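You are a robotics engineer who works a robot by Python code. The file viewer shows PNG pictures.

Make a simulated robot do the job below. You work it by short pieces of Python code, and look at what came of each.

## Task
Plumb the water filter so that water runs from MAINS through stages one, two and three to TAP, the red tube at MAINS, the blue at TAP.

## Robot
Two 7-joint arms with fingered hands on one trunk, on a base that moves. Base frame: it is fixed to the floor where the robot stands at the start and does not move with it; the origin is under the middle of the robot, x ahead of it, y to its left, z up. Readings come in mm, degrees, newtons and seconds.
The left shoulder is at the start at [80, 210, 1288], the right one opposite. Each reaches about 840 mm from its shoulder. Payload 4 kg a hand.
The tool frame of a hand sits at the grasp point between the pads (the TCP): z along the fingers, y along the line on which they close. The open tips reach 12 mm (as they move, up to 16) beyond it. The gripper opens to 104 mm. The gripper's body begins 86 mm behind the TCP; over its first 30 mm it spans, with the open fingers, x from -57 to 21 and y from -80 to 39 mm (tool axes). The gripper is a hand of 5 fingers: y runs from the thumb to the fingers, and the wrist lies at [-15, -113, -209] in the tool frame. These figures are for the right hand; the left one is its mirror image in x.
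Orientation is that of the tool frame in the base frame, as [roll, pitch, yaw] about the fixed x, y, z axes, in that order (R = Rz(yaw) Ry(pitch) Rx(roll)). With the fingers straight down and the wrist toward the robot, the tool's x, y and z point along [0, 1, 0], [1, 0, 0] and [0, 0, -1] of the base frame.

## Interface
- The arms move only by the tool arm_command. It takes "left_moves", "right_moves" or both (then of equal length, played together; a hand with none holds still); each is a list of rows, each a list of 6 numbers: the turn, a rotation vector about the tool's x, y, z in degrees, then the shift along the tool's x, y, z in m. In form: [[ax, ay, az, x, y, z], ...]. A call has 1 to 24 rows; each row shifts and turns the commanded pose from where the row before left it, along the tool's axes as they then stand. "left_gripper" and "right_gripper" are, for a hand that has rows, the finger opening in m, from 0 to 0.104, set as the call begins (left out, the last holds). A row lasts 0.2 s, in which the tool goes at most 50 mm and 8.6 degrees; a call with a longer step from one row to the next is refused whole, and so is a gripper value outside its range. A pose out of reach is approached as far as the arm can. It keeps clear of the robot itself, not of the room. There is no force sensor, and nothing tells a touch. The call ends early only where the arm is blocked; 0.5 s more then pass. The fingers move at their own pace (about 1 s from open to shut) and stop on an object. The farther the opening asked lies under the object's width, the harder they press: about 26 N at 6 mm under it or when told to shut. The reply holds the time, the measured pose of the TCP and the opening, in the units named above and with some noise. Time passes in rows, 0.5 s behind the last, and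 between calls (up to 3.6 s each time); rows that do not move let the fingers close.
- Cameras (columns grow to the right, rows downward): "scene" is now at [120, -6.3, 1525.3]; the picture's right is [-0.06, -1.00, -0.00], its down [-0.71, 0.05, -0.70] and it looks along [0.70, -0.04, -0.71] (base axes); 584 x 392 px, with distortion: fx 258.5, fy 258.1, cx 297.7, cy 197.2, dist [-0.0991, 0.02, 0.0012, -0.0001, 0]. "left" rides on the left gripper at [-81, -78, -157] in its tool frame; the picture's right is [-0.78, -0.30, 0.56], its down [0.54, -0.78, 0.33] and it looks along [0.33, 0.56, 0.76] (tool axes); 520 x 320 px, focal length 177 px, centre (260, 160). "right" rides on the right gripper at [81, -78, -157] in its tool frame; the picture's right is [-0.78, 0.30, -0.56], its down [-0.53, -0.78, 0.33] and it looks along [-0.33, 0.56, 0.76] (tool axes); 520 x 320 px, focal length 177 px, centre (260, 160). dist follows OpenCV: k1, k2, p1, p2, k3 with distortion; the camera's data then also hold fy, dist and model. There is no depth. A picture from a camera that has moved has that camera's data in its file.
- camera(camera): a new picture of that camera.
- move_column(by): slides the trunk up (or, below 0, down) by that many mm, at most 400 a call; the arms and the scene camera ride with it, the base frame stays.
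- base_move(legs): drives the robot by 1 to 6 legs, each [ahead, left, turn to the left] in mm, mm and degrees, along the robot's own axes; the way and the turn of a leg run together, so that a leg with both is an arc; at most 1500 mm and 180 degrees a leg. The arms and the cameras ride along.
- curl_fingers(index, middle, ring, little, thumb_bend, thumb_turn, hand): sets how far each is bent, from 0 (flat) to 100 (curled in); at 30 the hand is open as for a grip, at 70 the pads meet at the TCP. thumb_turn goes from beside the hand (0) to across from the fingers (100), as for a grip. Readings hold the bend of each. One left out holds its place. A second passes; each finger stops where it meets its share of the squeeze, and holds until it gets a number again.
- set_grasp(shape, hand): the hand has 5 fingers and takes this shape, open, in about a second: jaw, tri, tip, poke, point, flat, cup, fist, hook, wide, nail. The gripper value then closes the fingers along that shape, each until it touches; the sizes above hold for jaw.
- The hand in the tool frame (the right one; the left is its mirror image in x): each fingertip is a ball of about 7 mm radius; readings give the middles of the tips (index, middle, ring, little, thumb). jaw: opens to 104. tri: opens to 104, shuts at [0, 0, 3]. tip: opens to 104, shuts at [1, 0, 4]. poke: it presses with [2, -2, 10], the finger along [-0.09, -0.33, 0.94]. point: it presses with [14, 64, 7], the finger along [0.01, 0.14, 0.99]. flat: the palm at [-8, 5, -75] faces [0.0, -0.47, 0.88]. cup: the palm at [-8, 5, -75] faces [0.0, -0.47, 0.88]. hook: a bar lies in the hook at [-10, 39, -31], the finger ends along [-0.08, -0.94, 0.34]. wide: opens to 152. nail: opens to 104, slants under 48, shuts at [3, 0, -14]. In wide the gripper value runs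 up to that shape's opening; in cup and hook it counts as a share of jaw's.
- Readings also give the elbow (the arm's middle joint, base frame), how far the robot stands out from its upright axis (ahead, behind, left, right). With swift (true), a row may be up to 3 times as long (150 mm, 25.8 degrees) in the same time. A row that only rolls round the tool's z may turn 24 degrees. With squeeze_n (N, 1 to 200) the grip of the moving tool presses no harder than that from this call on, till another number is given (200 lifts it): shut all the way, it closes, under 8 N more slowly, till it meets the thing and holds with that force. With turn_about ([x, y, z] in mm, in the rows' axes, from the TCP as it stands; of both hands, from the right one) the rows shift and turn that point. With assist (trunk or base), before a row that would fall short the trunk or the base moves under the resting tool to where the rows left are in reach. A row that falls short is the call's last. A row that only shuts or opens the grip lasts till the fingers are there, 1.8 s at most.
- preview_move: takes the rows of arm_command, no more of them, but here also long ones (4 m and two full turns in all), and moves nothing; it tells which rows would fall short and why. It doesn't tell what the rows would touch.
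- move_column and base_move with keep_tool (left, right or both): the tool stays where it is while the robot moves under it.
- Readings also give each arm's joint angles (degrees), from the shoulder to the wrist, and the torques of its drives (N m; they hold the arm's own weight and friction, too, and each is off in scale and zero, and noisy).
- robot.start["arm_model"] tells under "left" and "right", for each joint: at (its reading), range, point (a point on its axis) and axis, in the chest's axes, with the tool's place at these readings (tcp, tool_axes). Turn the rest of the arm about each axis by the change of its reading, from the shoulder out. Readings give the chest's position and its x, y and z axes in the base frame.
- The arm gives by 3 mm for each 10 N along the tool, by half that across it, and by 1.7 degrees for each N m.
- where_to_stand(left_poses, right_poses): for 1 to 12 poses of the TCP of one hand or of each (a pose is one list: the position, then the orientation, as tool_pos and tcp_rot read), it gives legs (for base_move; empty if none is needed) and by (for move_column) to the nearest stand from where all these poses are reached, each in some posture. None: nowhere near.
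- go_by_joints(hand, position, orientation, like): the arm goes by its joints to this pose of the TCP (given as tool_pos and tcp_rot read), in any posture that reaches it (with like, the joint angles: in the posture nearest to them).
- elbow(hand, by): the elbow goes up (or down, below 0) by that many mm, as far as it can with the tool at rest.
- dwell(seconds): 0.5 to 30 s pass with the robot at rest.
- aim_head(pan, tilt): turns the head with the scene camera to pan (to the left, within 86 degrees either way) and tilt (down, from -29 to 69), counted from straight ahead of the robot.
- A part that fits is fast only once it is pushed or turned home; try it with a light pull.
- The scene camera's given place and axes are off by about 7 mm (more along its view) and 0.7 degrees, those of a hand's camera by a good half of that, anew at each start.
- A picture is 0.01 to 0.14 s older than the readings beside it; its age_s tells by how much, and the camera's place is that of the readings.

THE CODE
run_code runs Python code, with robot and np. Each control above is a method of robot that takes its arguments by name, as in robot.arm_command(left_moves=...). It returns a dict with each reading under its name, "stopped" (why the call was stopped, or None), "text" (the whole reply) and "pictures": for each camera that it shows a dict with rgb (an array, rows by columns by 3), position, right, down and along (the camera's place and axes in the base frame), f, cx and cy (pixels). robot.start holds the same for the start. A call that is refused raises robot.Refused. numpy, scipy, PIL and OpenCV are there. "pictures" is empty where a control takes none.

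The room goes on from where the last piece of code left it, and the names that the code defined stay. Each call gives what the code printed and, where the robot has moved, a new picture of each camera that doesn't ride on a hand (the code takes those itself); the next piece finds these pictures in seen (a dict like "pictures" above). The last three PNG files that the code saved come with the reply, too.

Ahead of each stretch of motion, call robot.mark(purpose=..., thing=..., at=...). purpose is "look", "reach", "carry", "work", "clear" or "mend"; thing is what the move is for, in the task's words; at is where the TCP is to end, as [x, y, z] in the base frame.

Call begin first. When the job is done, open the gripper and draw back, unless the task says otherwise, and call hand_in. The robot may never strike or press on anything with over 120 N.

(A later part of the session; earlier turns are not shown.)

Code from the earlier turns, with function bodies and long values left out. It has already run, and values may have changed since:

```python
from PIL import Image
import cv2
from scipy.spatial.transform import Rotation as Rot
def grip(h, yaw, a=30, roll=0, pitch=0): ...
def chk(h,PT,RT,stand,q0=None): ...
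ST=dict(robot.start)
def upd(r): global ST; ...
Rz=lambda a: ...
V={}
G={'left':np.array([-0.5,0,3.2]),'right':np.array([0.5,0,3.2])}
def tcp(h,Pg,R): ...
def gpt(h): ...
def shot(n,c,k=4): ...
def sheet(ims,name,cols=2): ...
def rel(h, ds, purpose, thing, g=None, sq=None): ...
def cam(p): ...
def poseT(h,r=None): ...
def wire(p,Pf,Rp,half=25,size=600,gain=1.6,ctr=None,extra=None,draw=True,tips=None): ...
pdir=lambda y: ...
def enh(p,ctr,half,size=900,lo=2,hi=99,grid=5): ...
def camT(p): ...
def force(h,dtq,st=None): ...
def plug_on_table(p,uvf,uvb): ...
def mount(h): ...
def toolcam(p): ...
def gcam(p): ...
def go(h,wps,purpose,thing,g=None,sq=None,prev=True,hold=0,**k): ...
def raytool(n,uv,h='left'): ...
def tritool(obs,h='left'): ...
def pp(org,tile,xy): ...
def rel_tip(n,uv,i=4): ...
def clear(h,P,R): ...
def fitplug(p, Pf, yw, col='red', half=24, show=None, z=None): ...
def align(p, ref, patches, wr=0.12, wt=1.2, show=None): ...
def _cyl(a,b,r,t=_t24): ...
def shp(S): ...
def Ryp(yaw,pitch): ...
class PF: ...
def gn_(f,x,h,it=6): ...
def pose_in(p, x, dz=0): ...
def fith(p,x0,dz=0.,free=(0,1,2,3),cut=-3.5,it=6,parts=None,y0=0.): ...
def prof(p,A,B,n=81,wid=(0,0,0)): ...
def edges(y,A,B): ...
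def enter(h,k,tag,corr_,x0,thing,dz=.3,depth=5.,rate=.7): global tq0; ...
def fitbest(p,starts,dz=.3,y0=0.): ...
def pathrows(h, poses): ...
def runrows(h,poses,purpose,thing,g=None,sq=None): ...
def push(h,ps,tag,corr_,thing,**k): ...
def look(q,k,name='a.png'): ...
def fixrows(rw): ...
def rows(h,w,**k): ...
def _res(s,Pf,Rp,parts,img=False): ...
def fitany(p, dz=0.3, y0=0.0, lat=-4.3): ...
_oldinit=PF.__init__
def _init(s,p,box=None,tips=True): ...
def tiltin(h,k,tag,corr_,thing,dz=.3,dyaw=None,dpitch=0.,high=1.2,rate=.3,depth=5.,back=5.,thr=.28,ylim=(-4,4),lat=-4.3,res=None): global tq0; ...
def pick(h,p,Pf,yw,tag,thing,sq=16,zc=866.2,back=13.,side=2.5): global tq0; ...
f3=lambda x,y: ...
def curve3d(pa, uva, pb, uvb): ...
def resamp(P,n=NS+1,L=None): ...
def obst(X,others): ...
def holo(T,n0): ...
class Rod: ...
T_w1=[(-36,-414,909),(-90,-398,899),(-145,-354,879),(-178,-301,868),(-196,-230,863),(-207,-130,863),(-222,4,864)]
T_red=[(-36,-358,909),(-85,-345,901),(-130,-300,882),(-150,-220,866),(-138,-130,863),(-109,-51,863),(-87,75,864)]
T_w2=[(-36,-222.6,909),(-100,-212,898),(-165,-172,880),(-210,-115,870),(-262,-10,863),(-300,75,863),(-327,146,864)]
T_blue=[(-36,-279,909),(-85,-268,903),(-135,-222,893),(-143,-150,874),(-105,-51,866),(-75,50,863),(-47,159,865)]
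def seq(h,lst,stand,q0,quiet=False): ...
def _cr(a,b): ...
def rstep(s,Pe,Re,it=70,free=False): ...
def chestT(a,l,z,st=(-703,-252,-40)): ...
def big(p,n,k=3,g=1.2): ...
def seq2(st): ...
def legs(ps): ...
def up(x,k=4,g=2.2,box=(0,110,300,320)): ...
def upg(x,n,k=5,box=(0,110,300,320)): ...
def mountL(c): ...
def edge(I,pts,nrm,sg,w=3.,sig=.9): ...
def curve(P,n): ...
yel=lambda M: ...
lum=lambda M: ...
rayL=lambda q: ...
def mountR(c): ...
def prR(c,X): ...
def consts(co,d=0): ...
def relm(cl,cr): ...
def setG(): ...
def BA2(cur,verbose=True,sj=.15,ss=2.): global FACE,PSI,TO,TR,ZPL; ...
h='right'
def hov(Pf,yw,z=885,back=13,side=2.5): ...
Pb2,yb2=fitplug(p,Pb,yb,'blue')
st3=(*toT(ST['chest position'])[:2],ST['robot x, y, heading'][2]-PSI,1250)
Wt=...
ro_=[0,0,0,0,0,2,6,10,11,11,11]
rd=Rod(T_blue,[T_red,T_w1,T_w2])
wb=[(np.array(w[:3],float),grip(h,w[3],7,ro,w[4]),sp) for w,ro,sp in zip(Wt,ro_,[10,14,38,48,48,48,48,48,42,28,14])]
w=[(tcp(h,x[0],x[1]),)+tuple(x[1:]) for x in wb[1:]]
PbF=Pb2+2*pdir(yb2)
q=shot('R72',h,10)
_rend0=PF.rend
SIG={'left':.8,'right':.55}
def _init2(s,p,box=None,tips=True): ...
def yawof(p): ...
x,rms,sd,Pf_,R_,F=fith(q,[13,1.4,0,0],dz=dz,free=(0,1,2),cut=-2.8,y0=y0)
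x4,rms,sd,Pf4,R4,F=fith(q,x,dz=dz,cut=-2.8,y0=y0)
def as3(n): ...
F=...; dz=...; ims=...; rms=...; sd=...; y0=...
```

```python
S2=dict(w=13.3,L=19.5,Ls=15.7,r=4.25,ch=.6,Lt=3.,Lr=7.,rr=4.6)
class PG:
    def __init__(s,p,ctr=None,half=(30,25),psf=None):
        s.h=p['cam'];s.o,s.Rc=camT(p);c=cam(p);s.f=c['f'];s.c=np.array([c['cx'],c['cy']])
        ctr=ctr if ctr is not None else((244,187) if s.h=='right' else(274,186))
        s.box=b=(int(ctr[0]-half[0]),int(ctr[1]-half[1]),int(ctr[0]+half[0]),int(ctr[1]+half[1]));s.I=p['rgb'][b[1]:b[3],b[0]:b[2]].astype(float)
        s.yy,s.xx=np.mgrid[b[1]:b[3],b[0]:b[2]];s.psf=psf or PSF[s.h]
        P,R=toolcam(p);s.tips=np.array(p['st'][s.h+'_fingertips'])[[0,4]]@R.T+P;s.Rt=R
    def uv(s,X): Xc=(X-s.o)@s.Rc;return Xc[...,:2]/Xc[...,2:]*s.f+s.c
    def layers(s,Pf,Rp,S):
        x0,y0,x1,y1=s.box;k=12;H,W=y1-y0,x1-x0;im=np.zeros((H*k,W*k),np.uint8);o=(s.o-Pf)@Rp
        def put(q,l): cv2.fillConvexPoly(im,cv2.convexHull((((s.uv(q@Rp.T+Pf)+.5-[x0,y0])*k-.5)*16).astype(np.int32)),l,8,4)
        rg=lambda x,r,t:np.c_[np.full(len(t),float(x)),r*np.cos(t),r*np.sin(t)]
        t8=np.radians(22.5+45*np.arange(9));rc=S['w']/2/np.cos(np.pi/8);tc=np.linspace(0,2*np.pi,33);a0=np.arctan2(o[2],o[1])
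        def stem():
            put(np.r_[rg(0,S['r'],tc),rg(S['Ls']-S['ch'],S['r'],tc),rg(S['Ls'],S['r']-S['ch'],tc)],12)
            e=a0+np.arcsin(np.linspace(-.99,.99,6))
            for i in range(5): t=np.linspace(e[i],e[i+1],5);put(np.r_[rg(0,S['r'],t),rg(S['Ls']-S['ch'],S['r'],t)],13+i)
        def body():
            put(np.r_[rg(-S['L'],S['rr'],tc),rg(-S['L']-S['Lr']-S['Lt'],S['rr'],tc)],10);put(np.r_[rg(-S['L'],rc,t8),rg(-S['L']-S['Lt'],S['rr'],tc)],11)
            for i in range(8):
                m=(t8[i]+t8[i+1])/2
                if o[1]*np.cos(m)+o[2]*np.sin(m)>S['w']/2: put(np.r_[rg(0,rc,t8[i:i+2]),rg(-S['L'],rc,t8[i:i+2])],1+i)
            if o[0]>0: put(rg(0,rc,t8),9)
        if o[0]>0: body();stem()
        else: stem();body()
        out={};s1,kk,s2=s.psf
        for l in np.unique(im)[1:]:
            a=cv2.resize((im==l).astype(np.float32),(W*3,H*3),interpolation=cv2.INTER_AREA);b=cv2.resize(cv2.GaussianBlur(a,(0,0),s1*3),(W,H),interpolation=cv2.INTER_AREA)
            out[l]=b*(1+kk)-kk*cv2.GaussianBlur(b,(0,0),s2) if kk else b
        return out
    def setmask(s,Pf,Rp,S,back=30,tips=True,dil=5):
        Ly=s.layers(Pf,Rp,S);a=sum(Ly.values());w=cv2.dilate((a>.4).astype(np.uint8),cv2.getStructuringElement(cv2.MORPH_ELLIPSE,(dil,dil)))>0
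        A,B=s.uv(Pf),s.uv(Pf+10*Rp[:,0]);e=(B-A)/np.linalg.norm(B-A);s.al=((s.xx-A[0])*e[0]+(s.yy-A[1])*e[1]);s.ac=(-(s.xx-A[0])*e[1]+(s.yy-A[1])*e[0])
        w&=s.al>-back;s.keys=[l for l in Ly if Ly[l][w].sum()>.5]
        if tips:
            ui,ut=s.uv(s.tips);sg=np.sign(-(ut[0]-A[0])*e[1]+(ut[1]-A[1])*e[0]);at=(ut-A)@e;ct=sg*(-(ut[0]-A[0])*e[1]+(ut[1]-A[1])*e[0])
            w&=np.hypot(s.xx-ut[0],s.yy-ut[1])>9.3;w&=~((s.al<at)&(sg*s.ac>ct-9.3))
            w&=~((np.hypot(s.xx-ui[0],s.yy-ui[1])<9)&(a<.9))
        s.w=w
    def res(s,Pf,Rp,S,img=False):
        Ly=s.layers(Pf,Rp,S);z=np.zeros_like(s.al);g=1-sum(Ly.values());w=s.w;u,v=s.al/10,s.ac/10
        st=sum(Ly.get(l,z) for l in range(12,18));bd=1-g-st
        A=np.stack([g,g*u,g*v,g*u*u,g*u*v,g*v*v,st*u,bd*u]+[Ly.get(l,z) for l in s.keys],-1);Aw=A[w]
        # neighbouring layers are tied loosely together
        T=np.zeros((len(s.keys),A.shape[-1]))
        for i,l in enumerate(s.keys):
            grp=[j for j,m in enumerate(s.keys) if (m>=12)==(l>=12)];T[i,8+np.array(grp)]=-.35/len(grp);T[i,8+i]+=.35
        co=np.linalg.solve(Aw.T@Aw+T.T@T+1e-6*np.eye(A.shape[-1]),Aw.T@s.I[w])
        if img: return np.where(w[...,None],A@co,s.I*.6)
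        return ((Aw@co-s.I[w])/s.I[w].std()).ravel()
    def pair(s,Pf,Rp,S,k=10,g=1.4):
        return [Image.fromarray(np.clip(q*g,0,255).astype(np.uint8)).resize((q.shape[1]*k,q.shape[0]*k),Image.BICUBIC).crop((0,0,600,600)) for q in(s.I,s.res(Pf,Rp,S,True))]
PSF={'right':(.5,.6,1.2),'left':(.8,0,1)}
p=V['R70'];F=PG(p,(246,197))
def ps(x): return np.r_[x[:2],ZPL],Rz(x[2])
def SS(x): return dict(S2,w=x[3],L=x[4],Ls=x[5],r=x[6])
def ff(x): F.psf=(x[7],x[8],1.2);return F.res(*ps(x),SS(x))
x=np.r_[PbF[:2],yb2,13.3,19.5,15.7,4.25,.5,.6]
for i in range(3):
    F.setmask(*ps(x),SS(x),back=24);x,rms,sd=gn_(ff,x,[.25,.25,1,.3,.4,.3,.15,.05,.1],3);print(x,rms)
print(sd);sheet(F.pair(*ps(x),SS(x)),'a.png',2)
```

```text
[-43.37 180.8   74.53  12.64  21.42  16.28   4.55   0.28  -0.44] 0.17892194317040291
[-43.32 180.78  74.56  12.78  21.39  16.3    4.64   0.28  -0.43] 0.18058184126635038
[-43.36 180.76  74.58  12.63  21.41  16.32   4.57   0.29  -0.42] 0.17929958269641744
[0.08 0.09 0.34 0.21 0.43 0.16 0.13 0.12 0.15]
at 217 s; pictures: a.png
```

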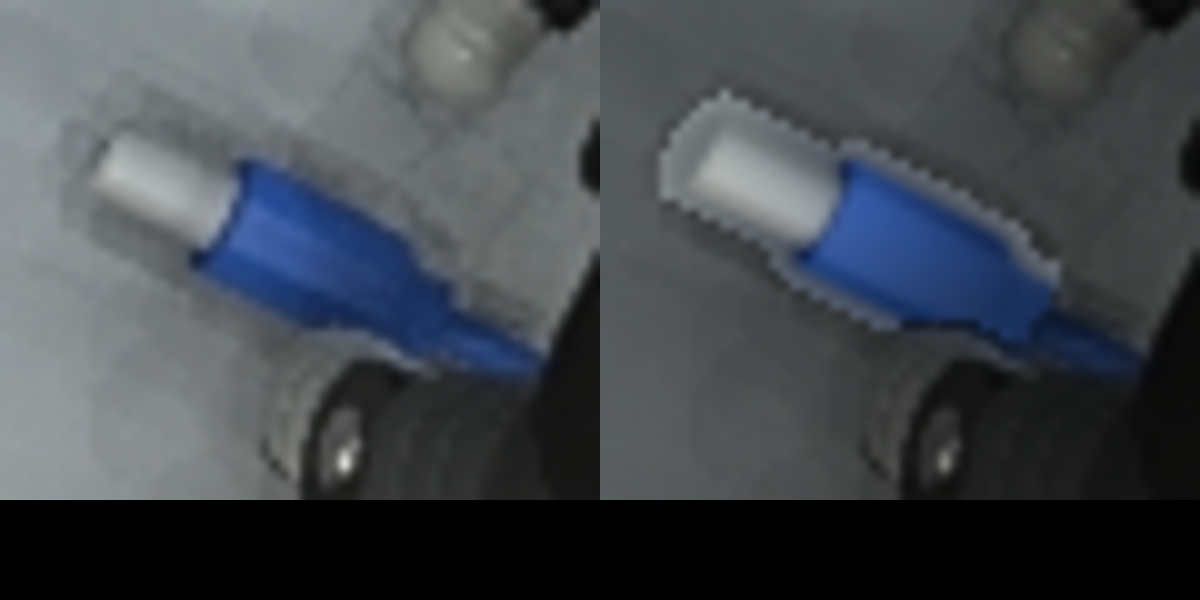

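```python
YC=np.array([[.299,.587,.114],[-.169,-.331,.5],[.5,-.419,-.081]]);YCi=np.linalg.inv(YC)
def _resY(s,Pf,Rp,S,img=False):
    ps_=s.psf;s.psf=(ps_[0],0,1);L0=s.layers(Pf,Rp,S);s.psf=ps_;z=np.zeros_like(s.al);w=s.w;u,v=s.al/10,s.ac/10;I=s.I@YC.T;out=[];ims=[]
    for ch,fl in(([0],lambda b:b*(1+ps_[1])-ps_[1]*cv2.GaussianBlur(b,(0,0),1.2)),([1,2],lambda b:cv2.GaussianBlur(b,(0,0),ps_[2]))):
        Ly={l:fl(b) for l,b in L0.items()};g=1-sum(Ly.values());st=sum(Ly.get(l,z) for l in range(12,18));bd=1-g-st
        A=np.stack([g,g*u,g*v,g*u*u,g*u*v,g*v*v,st*u,bd*u]+[Ly.get(l,z) for l in s.keys],-1);Aw=A[w];T=np.zeros((len(s.keys),A.shape[-1]));lam=.3 if ch==[0] else 1.
        for i,l in enumerate(s.keys):
            grp=[j for j,m in enumerate(s.keys) if (m>=12)==(l>=12)];T[i,8+np.array(grp)]=-lam/len(grp);T[i,8+i]+=lam
        co=np.linalg.solve(Aw.T@Aw+T.T@T+1e-6*np.eye(A.shape[-1]),Aw.T@I[w][:,ch]);out.append((Aw@co-I[w][:,ch])*(1 if ch==[0] else .6));ims.append(A@co)
    if img: return np.where(w[...,None],np.concatenate(ims,-1)@YCi.T,s.I*.6)
    return (np.concatenate(out,1)/s.I[w].std()).ravel()
PG.res=_resY
def ff(x): F.psf=(x[7],x[8],x[9]);return F.res(*ps(x),SS(x))
x=np.r_[PbF[:2],yb2,13.3,20.5,16,4.4,.45,.3,1.]
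for i in range(3):
    F.setmask(*ps(x),SS(x),back=24);x,rms,sd=gn_(ff,x,[.25,.25,1,.3,.4,.3,.15,.04,.1,.08],3);print(x,rms)
print(sd);ims=F.pair(*ps(x),SS(x));X70=x.copy()
S2=SS(x);PSF['right']=tuple(x[7:10]);PSF['left']=(.8,0,.8)
def fitg(p,x0,dz,free=(0,1,2,3),y0=0.,it=3,back=17):
    F=PG(p);Q=gcam(p);x0=np.array(x0,float);Ry=Rz(y0);free=list(free)
    def ps(v):
        x=x0.copy();x[free]=v;R_=Ryp(y0+x[2],x[3]);return Q+Ry@[0,x[1],dz]+R_[:,0]*x[0],R_@Rot.from_euler('x',F.roll,degrees=True).as_matrix()
    F.roll=np.degrees(np.arcsin(np.clip(F.Rt[2,1]*(-1 if p['cam']=='right' else 1),-1,1)))
    v=x0[free];hh=np.array([.3,.3,1,1.5])[free]
    for k in range(it):
        F.setmask(*ps(v),S2,back=back);v,rms,sd=gn_(lambda v:F.res(*ps(v),S2),v,hh,3)
    x=x0.copy();x[free]=v;Pf_,R_=ps(v);F.ims=F.pair(Pf_,R_,S2);return x,rms,sd,Pf_,R_,F
q=V['R72'];y0=yawof(q);dz=ZPL-gcam(q)[2]
x,rms,sd,Pf_,R_,F=fitg(q,[13,1.4,0,0],dz,(0,1,2),y0);print(x,rms,sd,Pf_,'tips mid',-(np.array(ST['right_fingertips'])[[0,4],1].mean()-G['right'][1]));ims+=F.ims
print(fitg(q,[13,1.4,0,5],dz,y0=y0)[:3])
for n in('L54','L61'):
    p=as3(n);y0=yawof(p);dz=ZPL-gcam(p)[2];ft=np.array(p['st']['left_fingertips'])[[0,4]]
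    xx,rms,sd,_,_,F=fitg(p,[13,-4.3,0,0],dz,(0,1,2),y0);print(n,'dz %.1f'%dz,xx,round(rms,2),'tips mid',ft[:,1].mean()-G['left'][1]);ims+=F.ims
sheet([i.resize((450,450)) for i in ims],'a.png',4)
```

```text
[-43.34 180.88  74.6   12.8   21.49  16.25   4.67   0.3   -0.21   1.17] 0.0971988191946753
[-43.31 180.86  74.39  12.69  21.55  16.23   4.68   0.31  -0.21   1.18] 0.09718507351138082
[-43.28 180.81  74.39  12.67  21.5   16.29   4.78   0.34  -0.23   1.2 ] 0.09722060728940132
[0.07 0.08 0.33 0.17 0.36 0.13 0.11 0.09 0.17 0.31]
[11.55  2.28  0.16  0.  ] 0.0946124076834958 [0.06 0.11 0.39] [-41.28 180.32 867.3 ] tips mid 1.3735609192967733
(array([12.88,  2.09,  3.86,  7.24]), np.float64(0.10433600802235905), array([0.1 , 0.15, 0.47, 0.42]))
L54 dz 1.0 [ 15.14  -1.53 -11.93   0.  ] 0.27 tips mid -3.902912603686076
L61 dz 0.5 [13.72 -3.13 -6.93  0.  ] 0.11 tips mid -5.552912603686076
at 217 s; pictures: a.png
```

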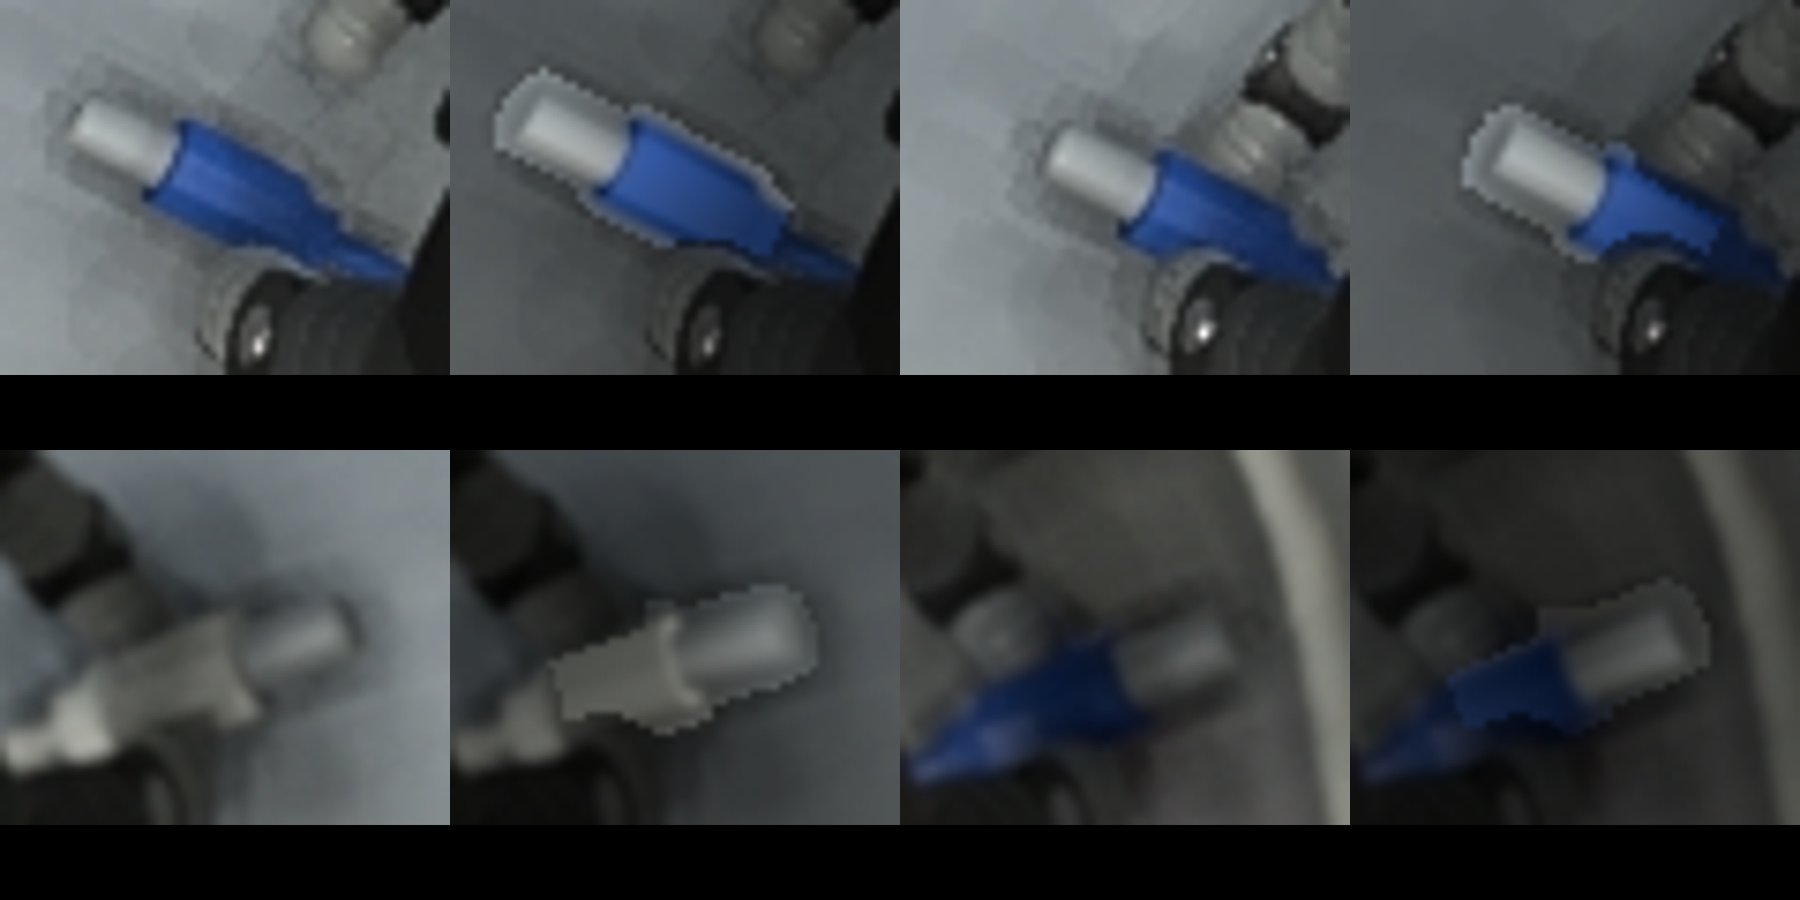

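```python
th_='free end of the blue tube'
tq0=np.array(ST['right_joint torques'])
b=-.5*pdir(yb2)
rel(h,[(0,0,0),(0,0,0),(b[0],b[1],-1.4),(b[0],b[1],-1.3)],'reach',th_,g=18)
q=shot('R73',h,1);print(gcam(q),force(h,np.array(ST['right_joint torques'])-tq0)[0],ST['right_fingertips'])
```

```text
pinch [-43.21 168.53 866.05] moved [-0.69 -1.5  -2.7 ] turn [ 0.07 -0.12 -0.01] open 15.4 stopped None tq [0.46, 10.72, -0.76, 4.67, -0.54, 0.39, -0.03]
[-43.07 167.71 866.31] [ 0.19 -0.51 -2.14] [[1.0, 14.9, 3.4], [-7.7, -3.3, -57.3], [-24.8, -6.7, -64.6], [-36.9, -5.8, -70.4], [-0.1, -15.1, 2.1]]
at 219 s; pictures: scene
```

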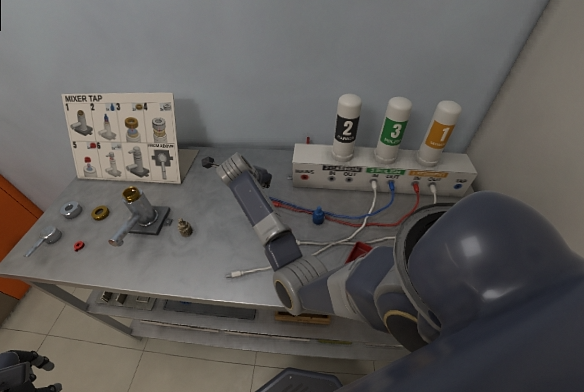

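```python
rel(h,[(0,0,0),(0,0,0),(0,0,.3),(0,0,0),(0,0,0)],'reach',th_,g=0,sq=16)
q=shot('R74',h,3);P,R=toolcam(q);ft=np.array(ST['right_fingertips'])[[0,4]]
print(gcam(q),ft,ft@R.T+P,force(h,np.array(ST['right_joint torques'])-tq0)[0])
y0=yawof(q);dz=ZPL-gcam(q)[2]
x,rms,sd,Pf_,R_,F=fitg(q,[13,1.8,0,0],dz,(0,1,2),y0);print(dz,x,rms,sd,Pf_)
for pt in(-8,-4,4,8,12): print(pt,fitg(q,[x[0],x[1],x[2],pt],dz,(0,1,2),y0,it=2)[:2])
sheet([enh(q,(250,192),30,600)]+F.ims,'a.png',3)
```

```text
pinch [-44.14 167.98 865.55] moved [-0.92 -0.54 -0.5 ] turn [-0.07  0.12  0.01] open 14.3 stopped None tq [0.32, 11.65, -0.94, 5.01, -0.61, 0.62, 0.0]
[-43.29 167.44 865.78] [[  1.1  11.8   3.4]
 [ -0.2 -12.7   3. ]] [[-33.61 164.61 868.16]
 [-57.6  169.79 868.41]] [ 0.58 -0.08 -1.08]
1.5184198380781027 [12.11  3.01  0.32  0.  ] 0.0966041026484884 [0.05 0.1  0.35] [-43.05 179.93 867.3 ]
-8 (array([11.27,  3.28, -3.79, -8.  ]), np.float64(0.1016916530981008))
-4 (array([11.61,  3.09, -1.69, -4.  ]), np.float64(0.09702699004703584))
4 (array([12.78,  2.98,  2.22,  4.  ]), np.float64(0.10362544988337295))
8 (array([13.6 ,  2.84,  3.73,  8.  ]), np.float64(0.10931497439403234))
12 (array([14.39,  3.2 ,  3.02, 12.  ]), np.float64(0.11937620645405451))
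at 221 s; pictures: scene, a.png
```

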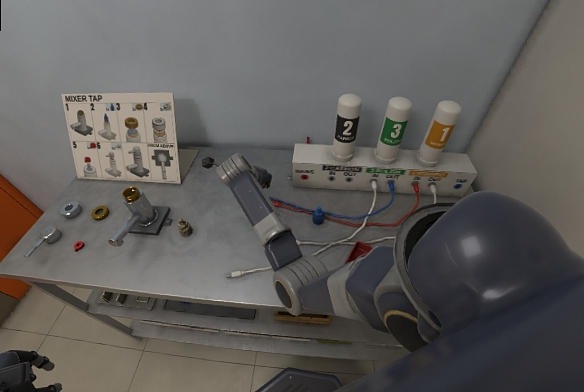

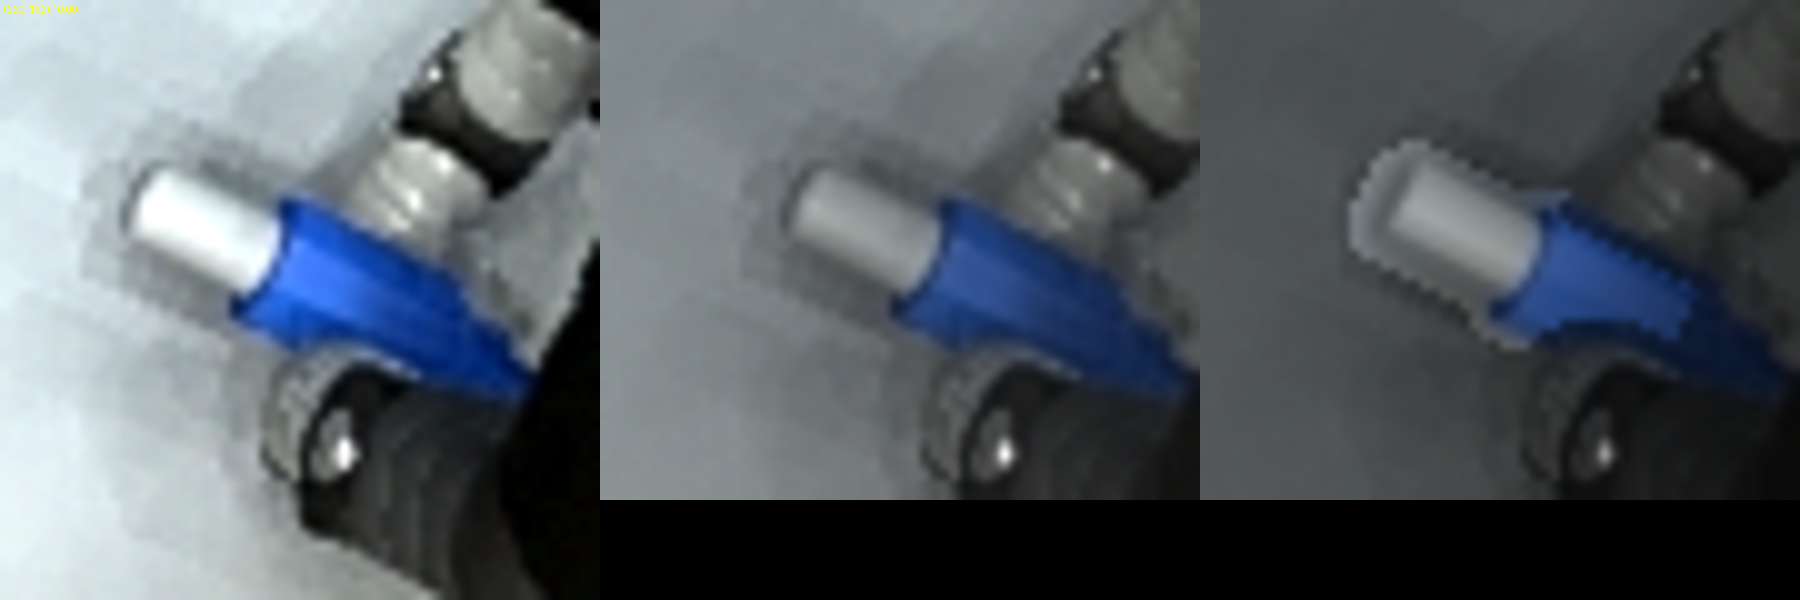

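```python
r=upd(robot.dwell(seconds=.5));print(ST['right_opening'],ST['right_fingertips'],ST['right_bend'],gpt(h),force(h,np.array(ST['right_joint torques'])-tq0)[0])
q2=shot('R75',h,2);print(gcam(q2));sheet([enh(V['R72'],(250,192),30,600),enh(q,(250,192),30,600),enh(q2,(250,192),30,600)],'a.png',3)
```

```text
14.3 [[1.1, 11.8, 3.4], [-7.5, -1.2, -58.4], [-24.9, -5.1, -65.5], [-36.2, -5.5, -70.6], [-0.2, -12.7, 3.0]] [66.0, 100.0, 100.0, 100.0, 65.0, 100.0] [-44.14 167.98 865.55] [ 0.67 -0.04 -1.02]
[-43.28 167.45 865.77]
at 221 s; pictures: scene, a.png
```

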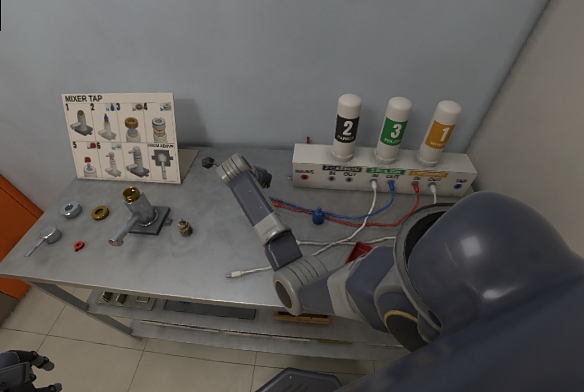

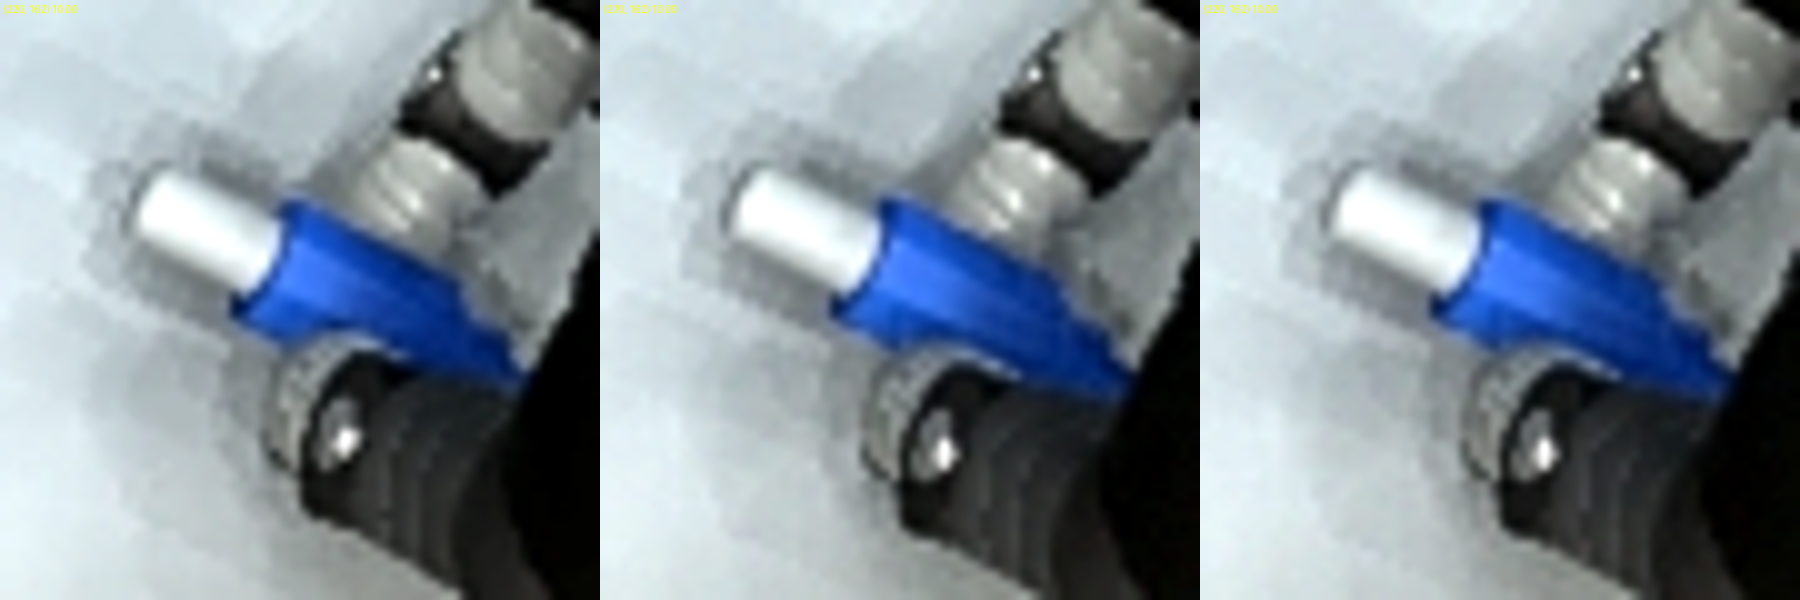

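```python
for n in V:
    p=V[n]
    if p['cam']!='scene' and n[1:3].isdigit() and (int(n[1:3])>=28):
        st=p['st'];hh=p['cam'];ft=np.array(st[hh+'_fingertips']);print(n,st[hh+'_opening'],round(np.linalg.norm(ft[0]-ft[4]),1),round(np.linalg.norm(ft[0]-ft[4])-st[hh+'_opening'],1),st[hh+'_bend'][0],st[hh+'_bend'][4],end=' | ')
```

```text
L28 30.0 45.8 15.8 57.0 58.0 | L29 29.7 43.1 13.4 59.0 58.0 | L30 11.3 23.9 12.6 66.0 66.0 | L31 10.3 25.0 14.7 65.0 66.0 | R31 33.9 48.4 14.5 56.0 56.0 | L32 0.1 8.2 8.1 70.0 70.0 | R32 33.9 48.4 14.5 56.0 56.0 | L33 0.1 8.2 8.1 70.0 70.0 | L34 19.4 36.8 17.4 61.0 62.0 | L35 19.6 36.8 17.2 61.0 62.0 | L36 0.2 19.4 19.2 65.0 69.0 | L37 0.2 13.6 13.4 68.0 70.0 | L38 29.6 43.2 13.6 59.0 59.0 | L39 19.6 36.2 16.6 63.0 62.0 | L40 9.1 23.1 14.0 67.0 65.0 | L41 9.1 25.4 16.3 67.0 65.0 | L42 9.1 25.4 16.3 67.0 65.0 | L43 9.1 25.4 16.3 67.0 65.0 | L44 9.5 25.7 16.2 68.0 65.0 | L45 7.9 24.5 16.6 67.0 66.0 | L46 7.9 24.5 16.6 67.0 66.0 | L46b 7.2 26.1 18.9 67.0 67.0 | L47 6.7 20.7 14.0 69.0 66.0 | L48 6.8 22.0 15.2 69.0 66.0 | L49 6.8 22.0 15.2 69.0 66.0 | L50 6.8 22.1 15.3 69.0 66.0 | L51 28.8 45.7 16.9 58.0 59.0 | L52 16.5 34.1 17.6 62.0 62.0 | L53 16.5 34.1 17.6 62.0 62.0 | L54 9.4 24.8 15.4 67.0 64.0 | L55 9.2 23.9 14.7 67.0 65.0 | L55x 9.2 23.9 14.7 67.0 65.0 | L56 9.2 23.9 14.7 67.0 65.0 | L56b 8.8 24.7 15.9 67.0 65.0 | L57 8.7 24.2 15.5 66.0 65.0 | L58 8.8 24.1 15.3 66.0 65.0 | L59 8.9 25.0 16.1 66.0 65.0 | L60 35.4 49.6 14.2 57.0 56.0 | L61 9.9 24.0 14.1 69.0 64.0 | L62 10.2 24.9 14.7 67.0 63.0 | L62b 10.2 25.6 15.4 67.0 63.0 | L63 8.4 23.3 14.9 67.0 65.0 | L64 8.0 23.7 15.7 67.0 65.0 | L65 8.2 23.7 15.5 67.0 64.0 | L66 8.3 22.3 14.0 67.0 64.0 | L67 29.2 44.6 15.4 58.0 59.0 | R68 33.9 48.4 14.5 56.0 56.0 | L68 29.2 44.6 15.4 58.0 59.0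 | R69 33.9 48.4 14.5 56.0 56.0 | L69 29.2 44.6 15.4 58.0 59.0 | R70 30.6 45.4 14.8 58.0 59.0 | R71 11.8 24.7 12.9 65.0 66.0 | R72 11.8 24.7 12.9 65.0 66.0 | R73 15.4 30.0 14.6 63.0 64.0 | R74 14.3 24.5 10.2 66.0 65.0 | R75 14.3 24.5 10.2 66.0 65.0 |
at 221 s; pictures: none, as the robot has not moved
```

```python
rel(h,[(0,0,.7),(0,0,0),(0,0,0)],'reach',th_,g=0,sq=16)
q3=shot('R76',h,3);print(gcam(q3),ST['right_fingertips'],ST['right_bend'],force(h,np.array(ST['right_joint torques'])-tq0)[0]);sheet([enh(V['R72'],(250,192),30,600),enh(q2,(250,192),30,600),enh(q3,(250,192),30,600)],'a.png',3)
```

```text
pinch [-44.45 166.31 867.85] moved [-0.31 -1.67  2.3 ] turn [-0. -0. -0.] open 14.3 stopped None tq [0.08, 11.71, -1.13, 5.37, -0.57, 0.63, 0.01]
[-43.45 167.88 867.72] [[1.1, 11.8, 3.4], [-7.5, -1.2, -58.4], [-24.9, -5.1, -65.5], [-36.2, -5.5, -70.6], [-0.2, -12.7, 3.0]] [66.0, 100.0, 100.0, 100.0, 65.0, 100.0] [-0.01 -0.01 -0.36]
at 222 s; pictures: scene, a.png
```

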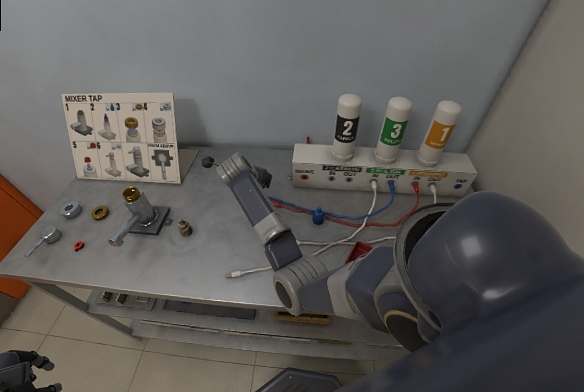

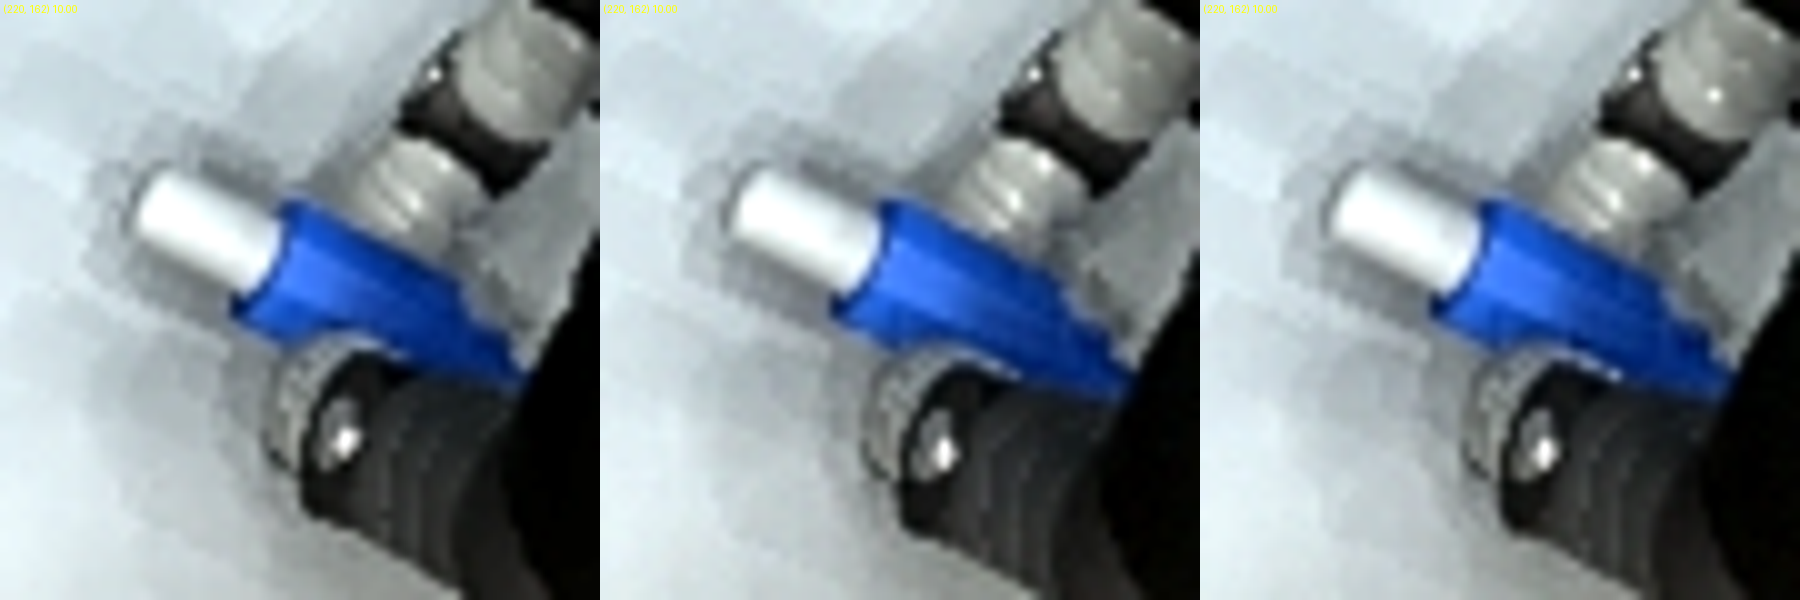

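```python
print(ST['text'][:200]);print([l for l in ST['text'].split('\n') if not l.startswith(('left','right','chest','robot','head','trunk','stands'))])
rel(h,[(0,0,0),(0,0,0)],'reach',th_,g=0,sq=17)
q3=shot('R77',h,3);print(gcam(q3),ST['right_fingertips'],ST['right_bend'],force(h,np.array(ST['right_joint torques'])-tq0)[0]);sheet([enh(V['R72'],(250,192),30,600),enh(q2,(250,192),30,600),enh(q3,(250,192),30,600)],'a.png',3)
```

```text
t: 221.8
left_tool_pos: [391.1, 138.4, 970.2]
left_tcp_rot: [180.0, 7.3, 152.8]
left_opening: 29.2
left_shape: tip
left_bend: [58.0, 93.0, 95.0, 96.0, 59.0, 100.0]
left_fingertips: [[-0.3, 21.9, 4.1],
['t: 221.8']
pinch [-44.47 166.22 867.85] moved [-0.02 -0.1   0.  ] turn [0. 0. 0.] open 13.8 stopped None tq [-0.06, 12.09, -1.11, 5.29, -0.56, 0.66, 0.02]
[-43.5  167.75 867.69] [[4.2, 11.9, 3.8], [-7.5, -1.2, -58.4], [-24.5, -4.4, -66.4], [-36.2, -5.5, -70.6], [-0.2, -12.4, 1.3]] [66.0, 100.0, 100.0, 100.0, 65.0, 100.0] [-0.02  0.18 -0.14]
at 223 s; pictures: scene, a.png
```

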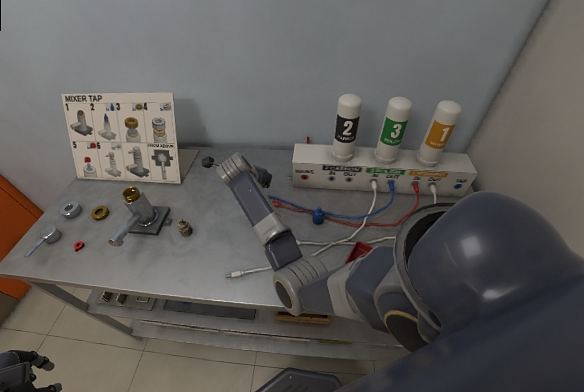

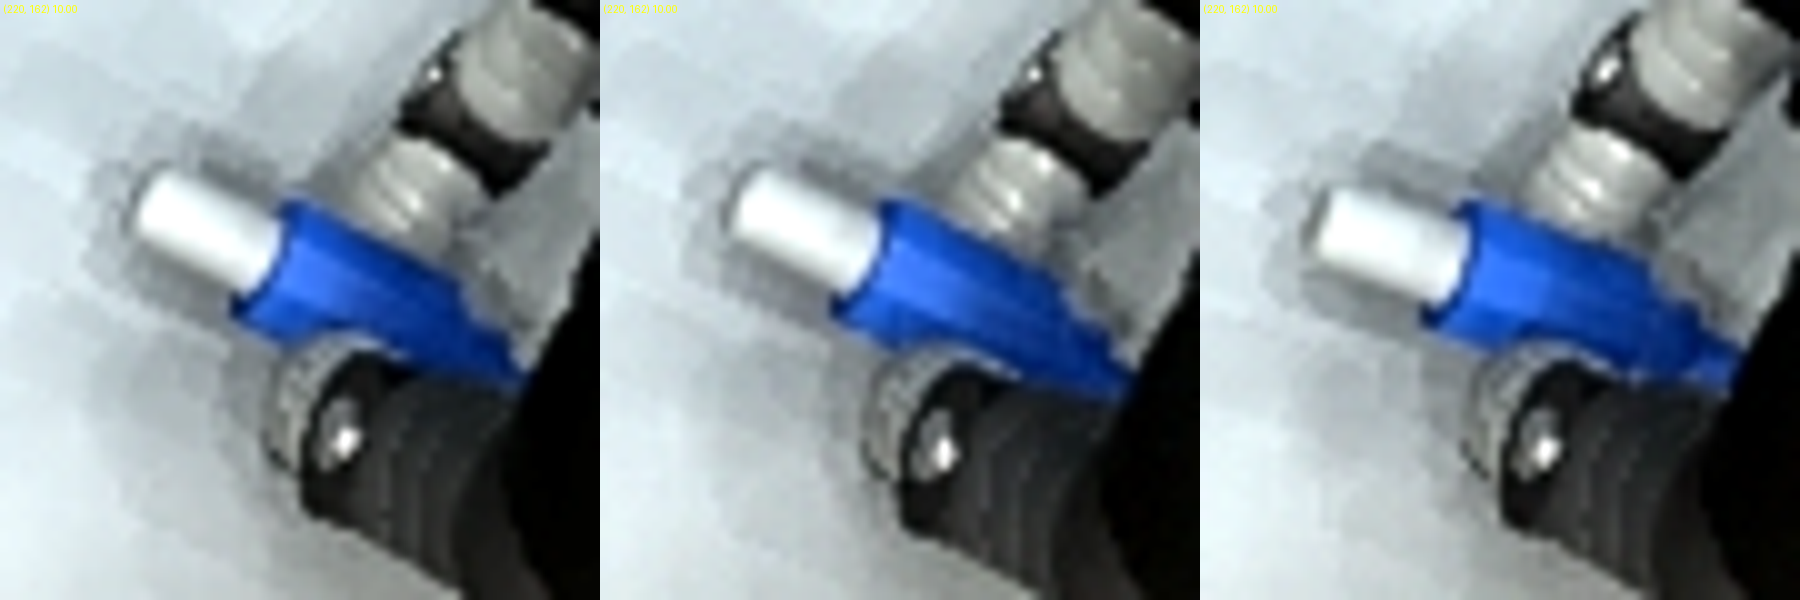

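```python
def mir(n):
    p=dict(V[n]);p['rgb']=p['rgb'][:,::-1].copy();return p
sheet([enh(mir('L44'),(252,192),32,600),enh(mir('L54'),(252,192),32,600),enh(mir('L61'),(252,192),32,600),enh(V['R72'],(250,192),32,600),enh(V['R75'],(250,192),32,600),enh(V['R77'],(250,192),32,600)],'a.png',3)
q=V['R77'];y0=yawof(q)
x,rms,sd,Pf_,R_,F=fitg(q,[13,2.8,8,0],1.,(0,1,2),y0);print(x,rms,sd,Pf_)
```

```text
[13.03  2.53  7.6   0.  ] 0.10307687150587945 [0.06 0.14 0.41] [-44.2  181.33 868.69]
at 223 s; pictures: a.png
```

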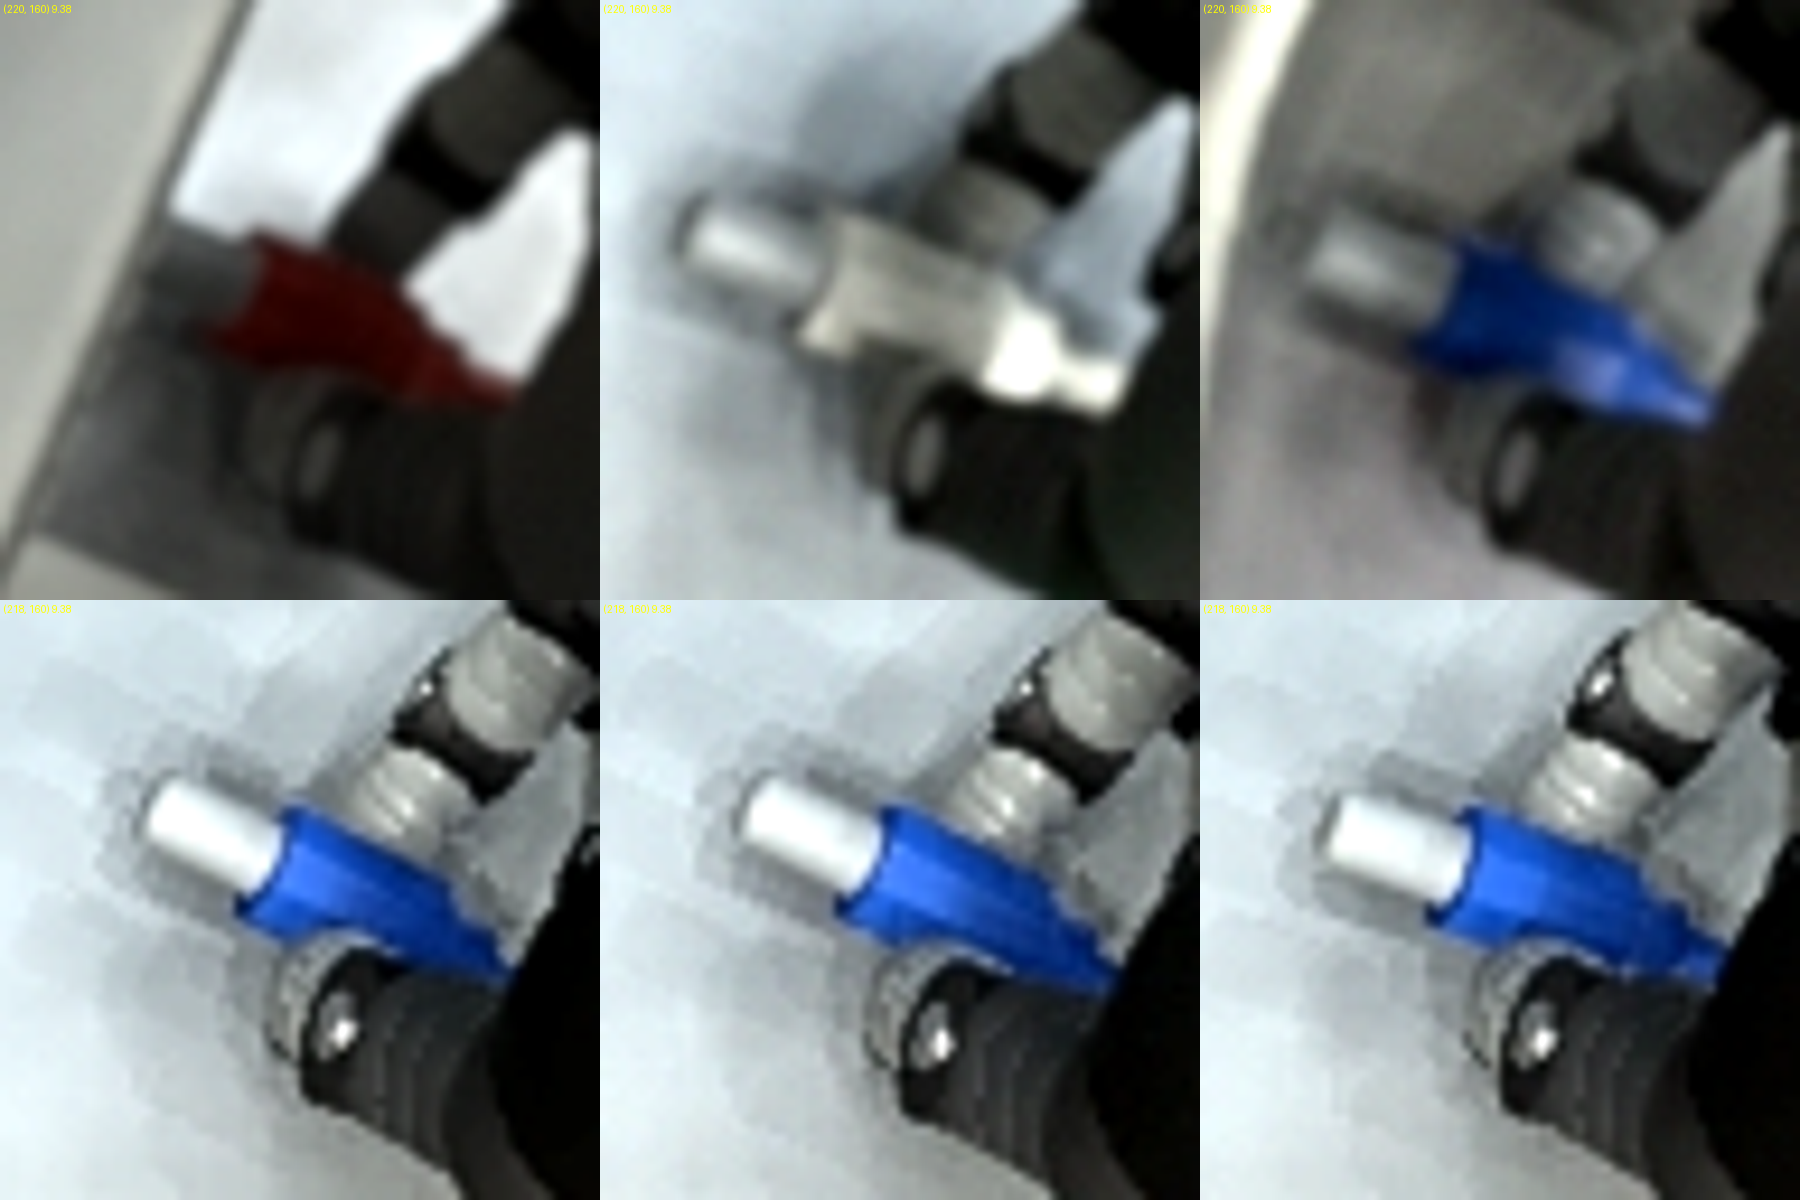

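```python
g0=gpt(h);wb=[(np.array(w[:3],float),grip(h,w[3]-(3 if i>3 else 0),7,ro,w[4]),sp) for i,(w,ro,sp) in enumerate(zip(Wt,ro_,[10,14,38,48,48,48,48,48,42,28,14]))]
A=[(g0+[0,0,12],poseT(h)[1],10),(np.array([-45.5,167.5,905]),grip(h,75,7,0,7),26)]+wb[2:8]
w=[(tcp(h,x[0],x[1]),)+tuple(x[1:]) for x in A];n=len(rows(h,w,wmax=8.4,ease=False));print(n)
if n<=24:
    go(h,A,'carry','blue tube to TAP',sq=16,wmax=8.4,ease=False)
    q=shot('R78',h,1);print(ST['right_fingertips'])
    if ST['right_opening']>6:
        B=[wb[8],wb[9],(np.array([-84,-502,908.]),grip(h,-3,8,10,0),14)]
        go(h,B,'carry','blue tube to TAP',wmax=8)
        q2=shot('R79',h,2);print(ST['right_fingertips'],gcam(q2));big(q2,'b.png')
    big(q,'a.png')
```

```text
24
24 rows; pinch [ -82.99 -391.68 1065.75] err [1.98 3.29 0.75] rot err [ 0.08 -0.1   0.59] open 13.7 q [23.1, 59.2, 49.6, 93.7, -70.2, -93.7, 69.2] elb [-272.  -71. 1082.]
[[3.9, 12.6, 4.4], [-7.5, -1.2, -58.4], [-24.5, -4.4, -66.4], [-36.2, -5.5, -70.6], [4.4, -11.8, 2.3]]
7 rows; pinch [ -84.33 -502.3   905.16] err [-0.31 -0.29 -2.83] rot err [ 0.09  0.2  -0.6 ] open 13.1 q [46.2, 53.9, 56.6, 67.7, -54.0, -74.9, 39.4] elb [-271. -168. 1062.]
[[3.9, 12.6, 4.4], [-7.5, -1.2, -58.4], [-24.5, -4.4, -66.4], [-36.2, -5.5, -70.6], [3.7, -11.8, 2.8]] [ -82.05 -503.76  905.92]
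at 231 s; pictures: scene, b.png, a.png
```

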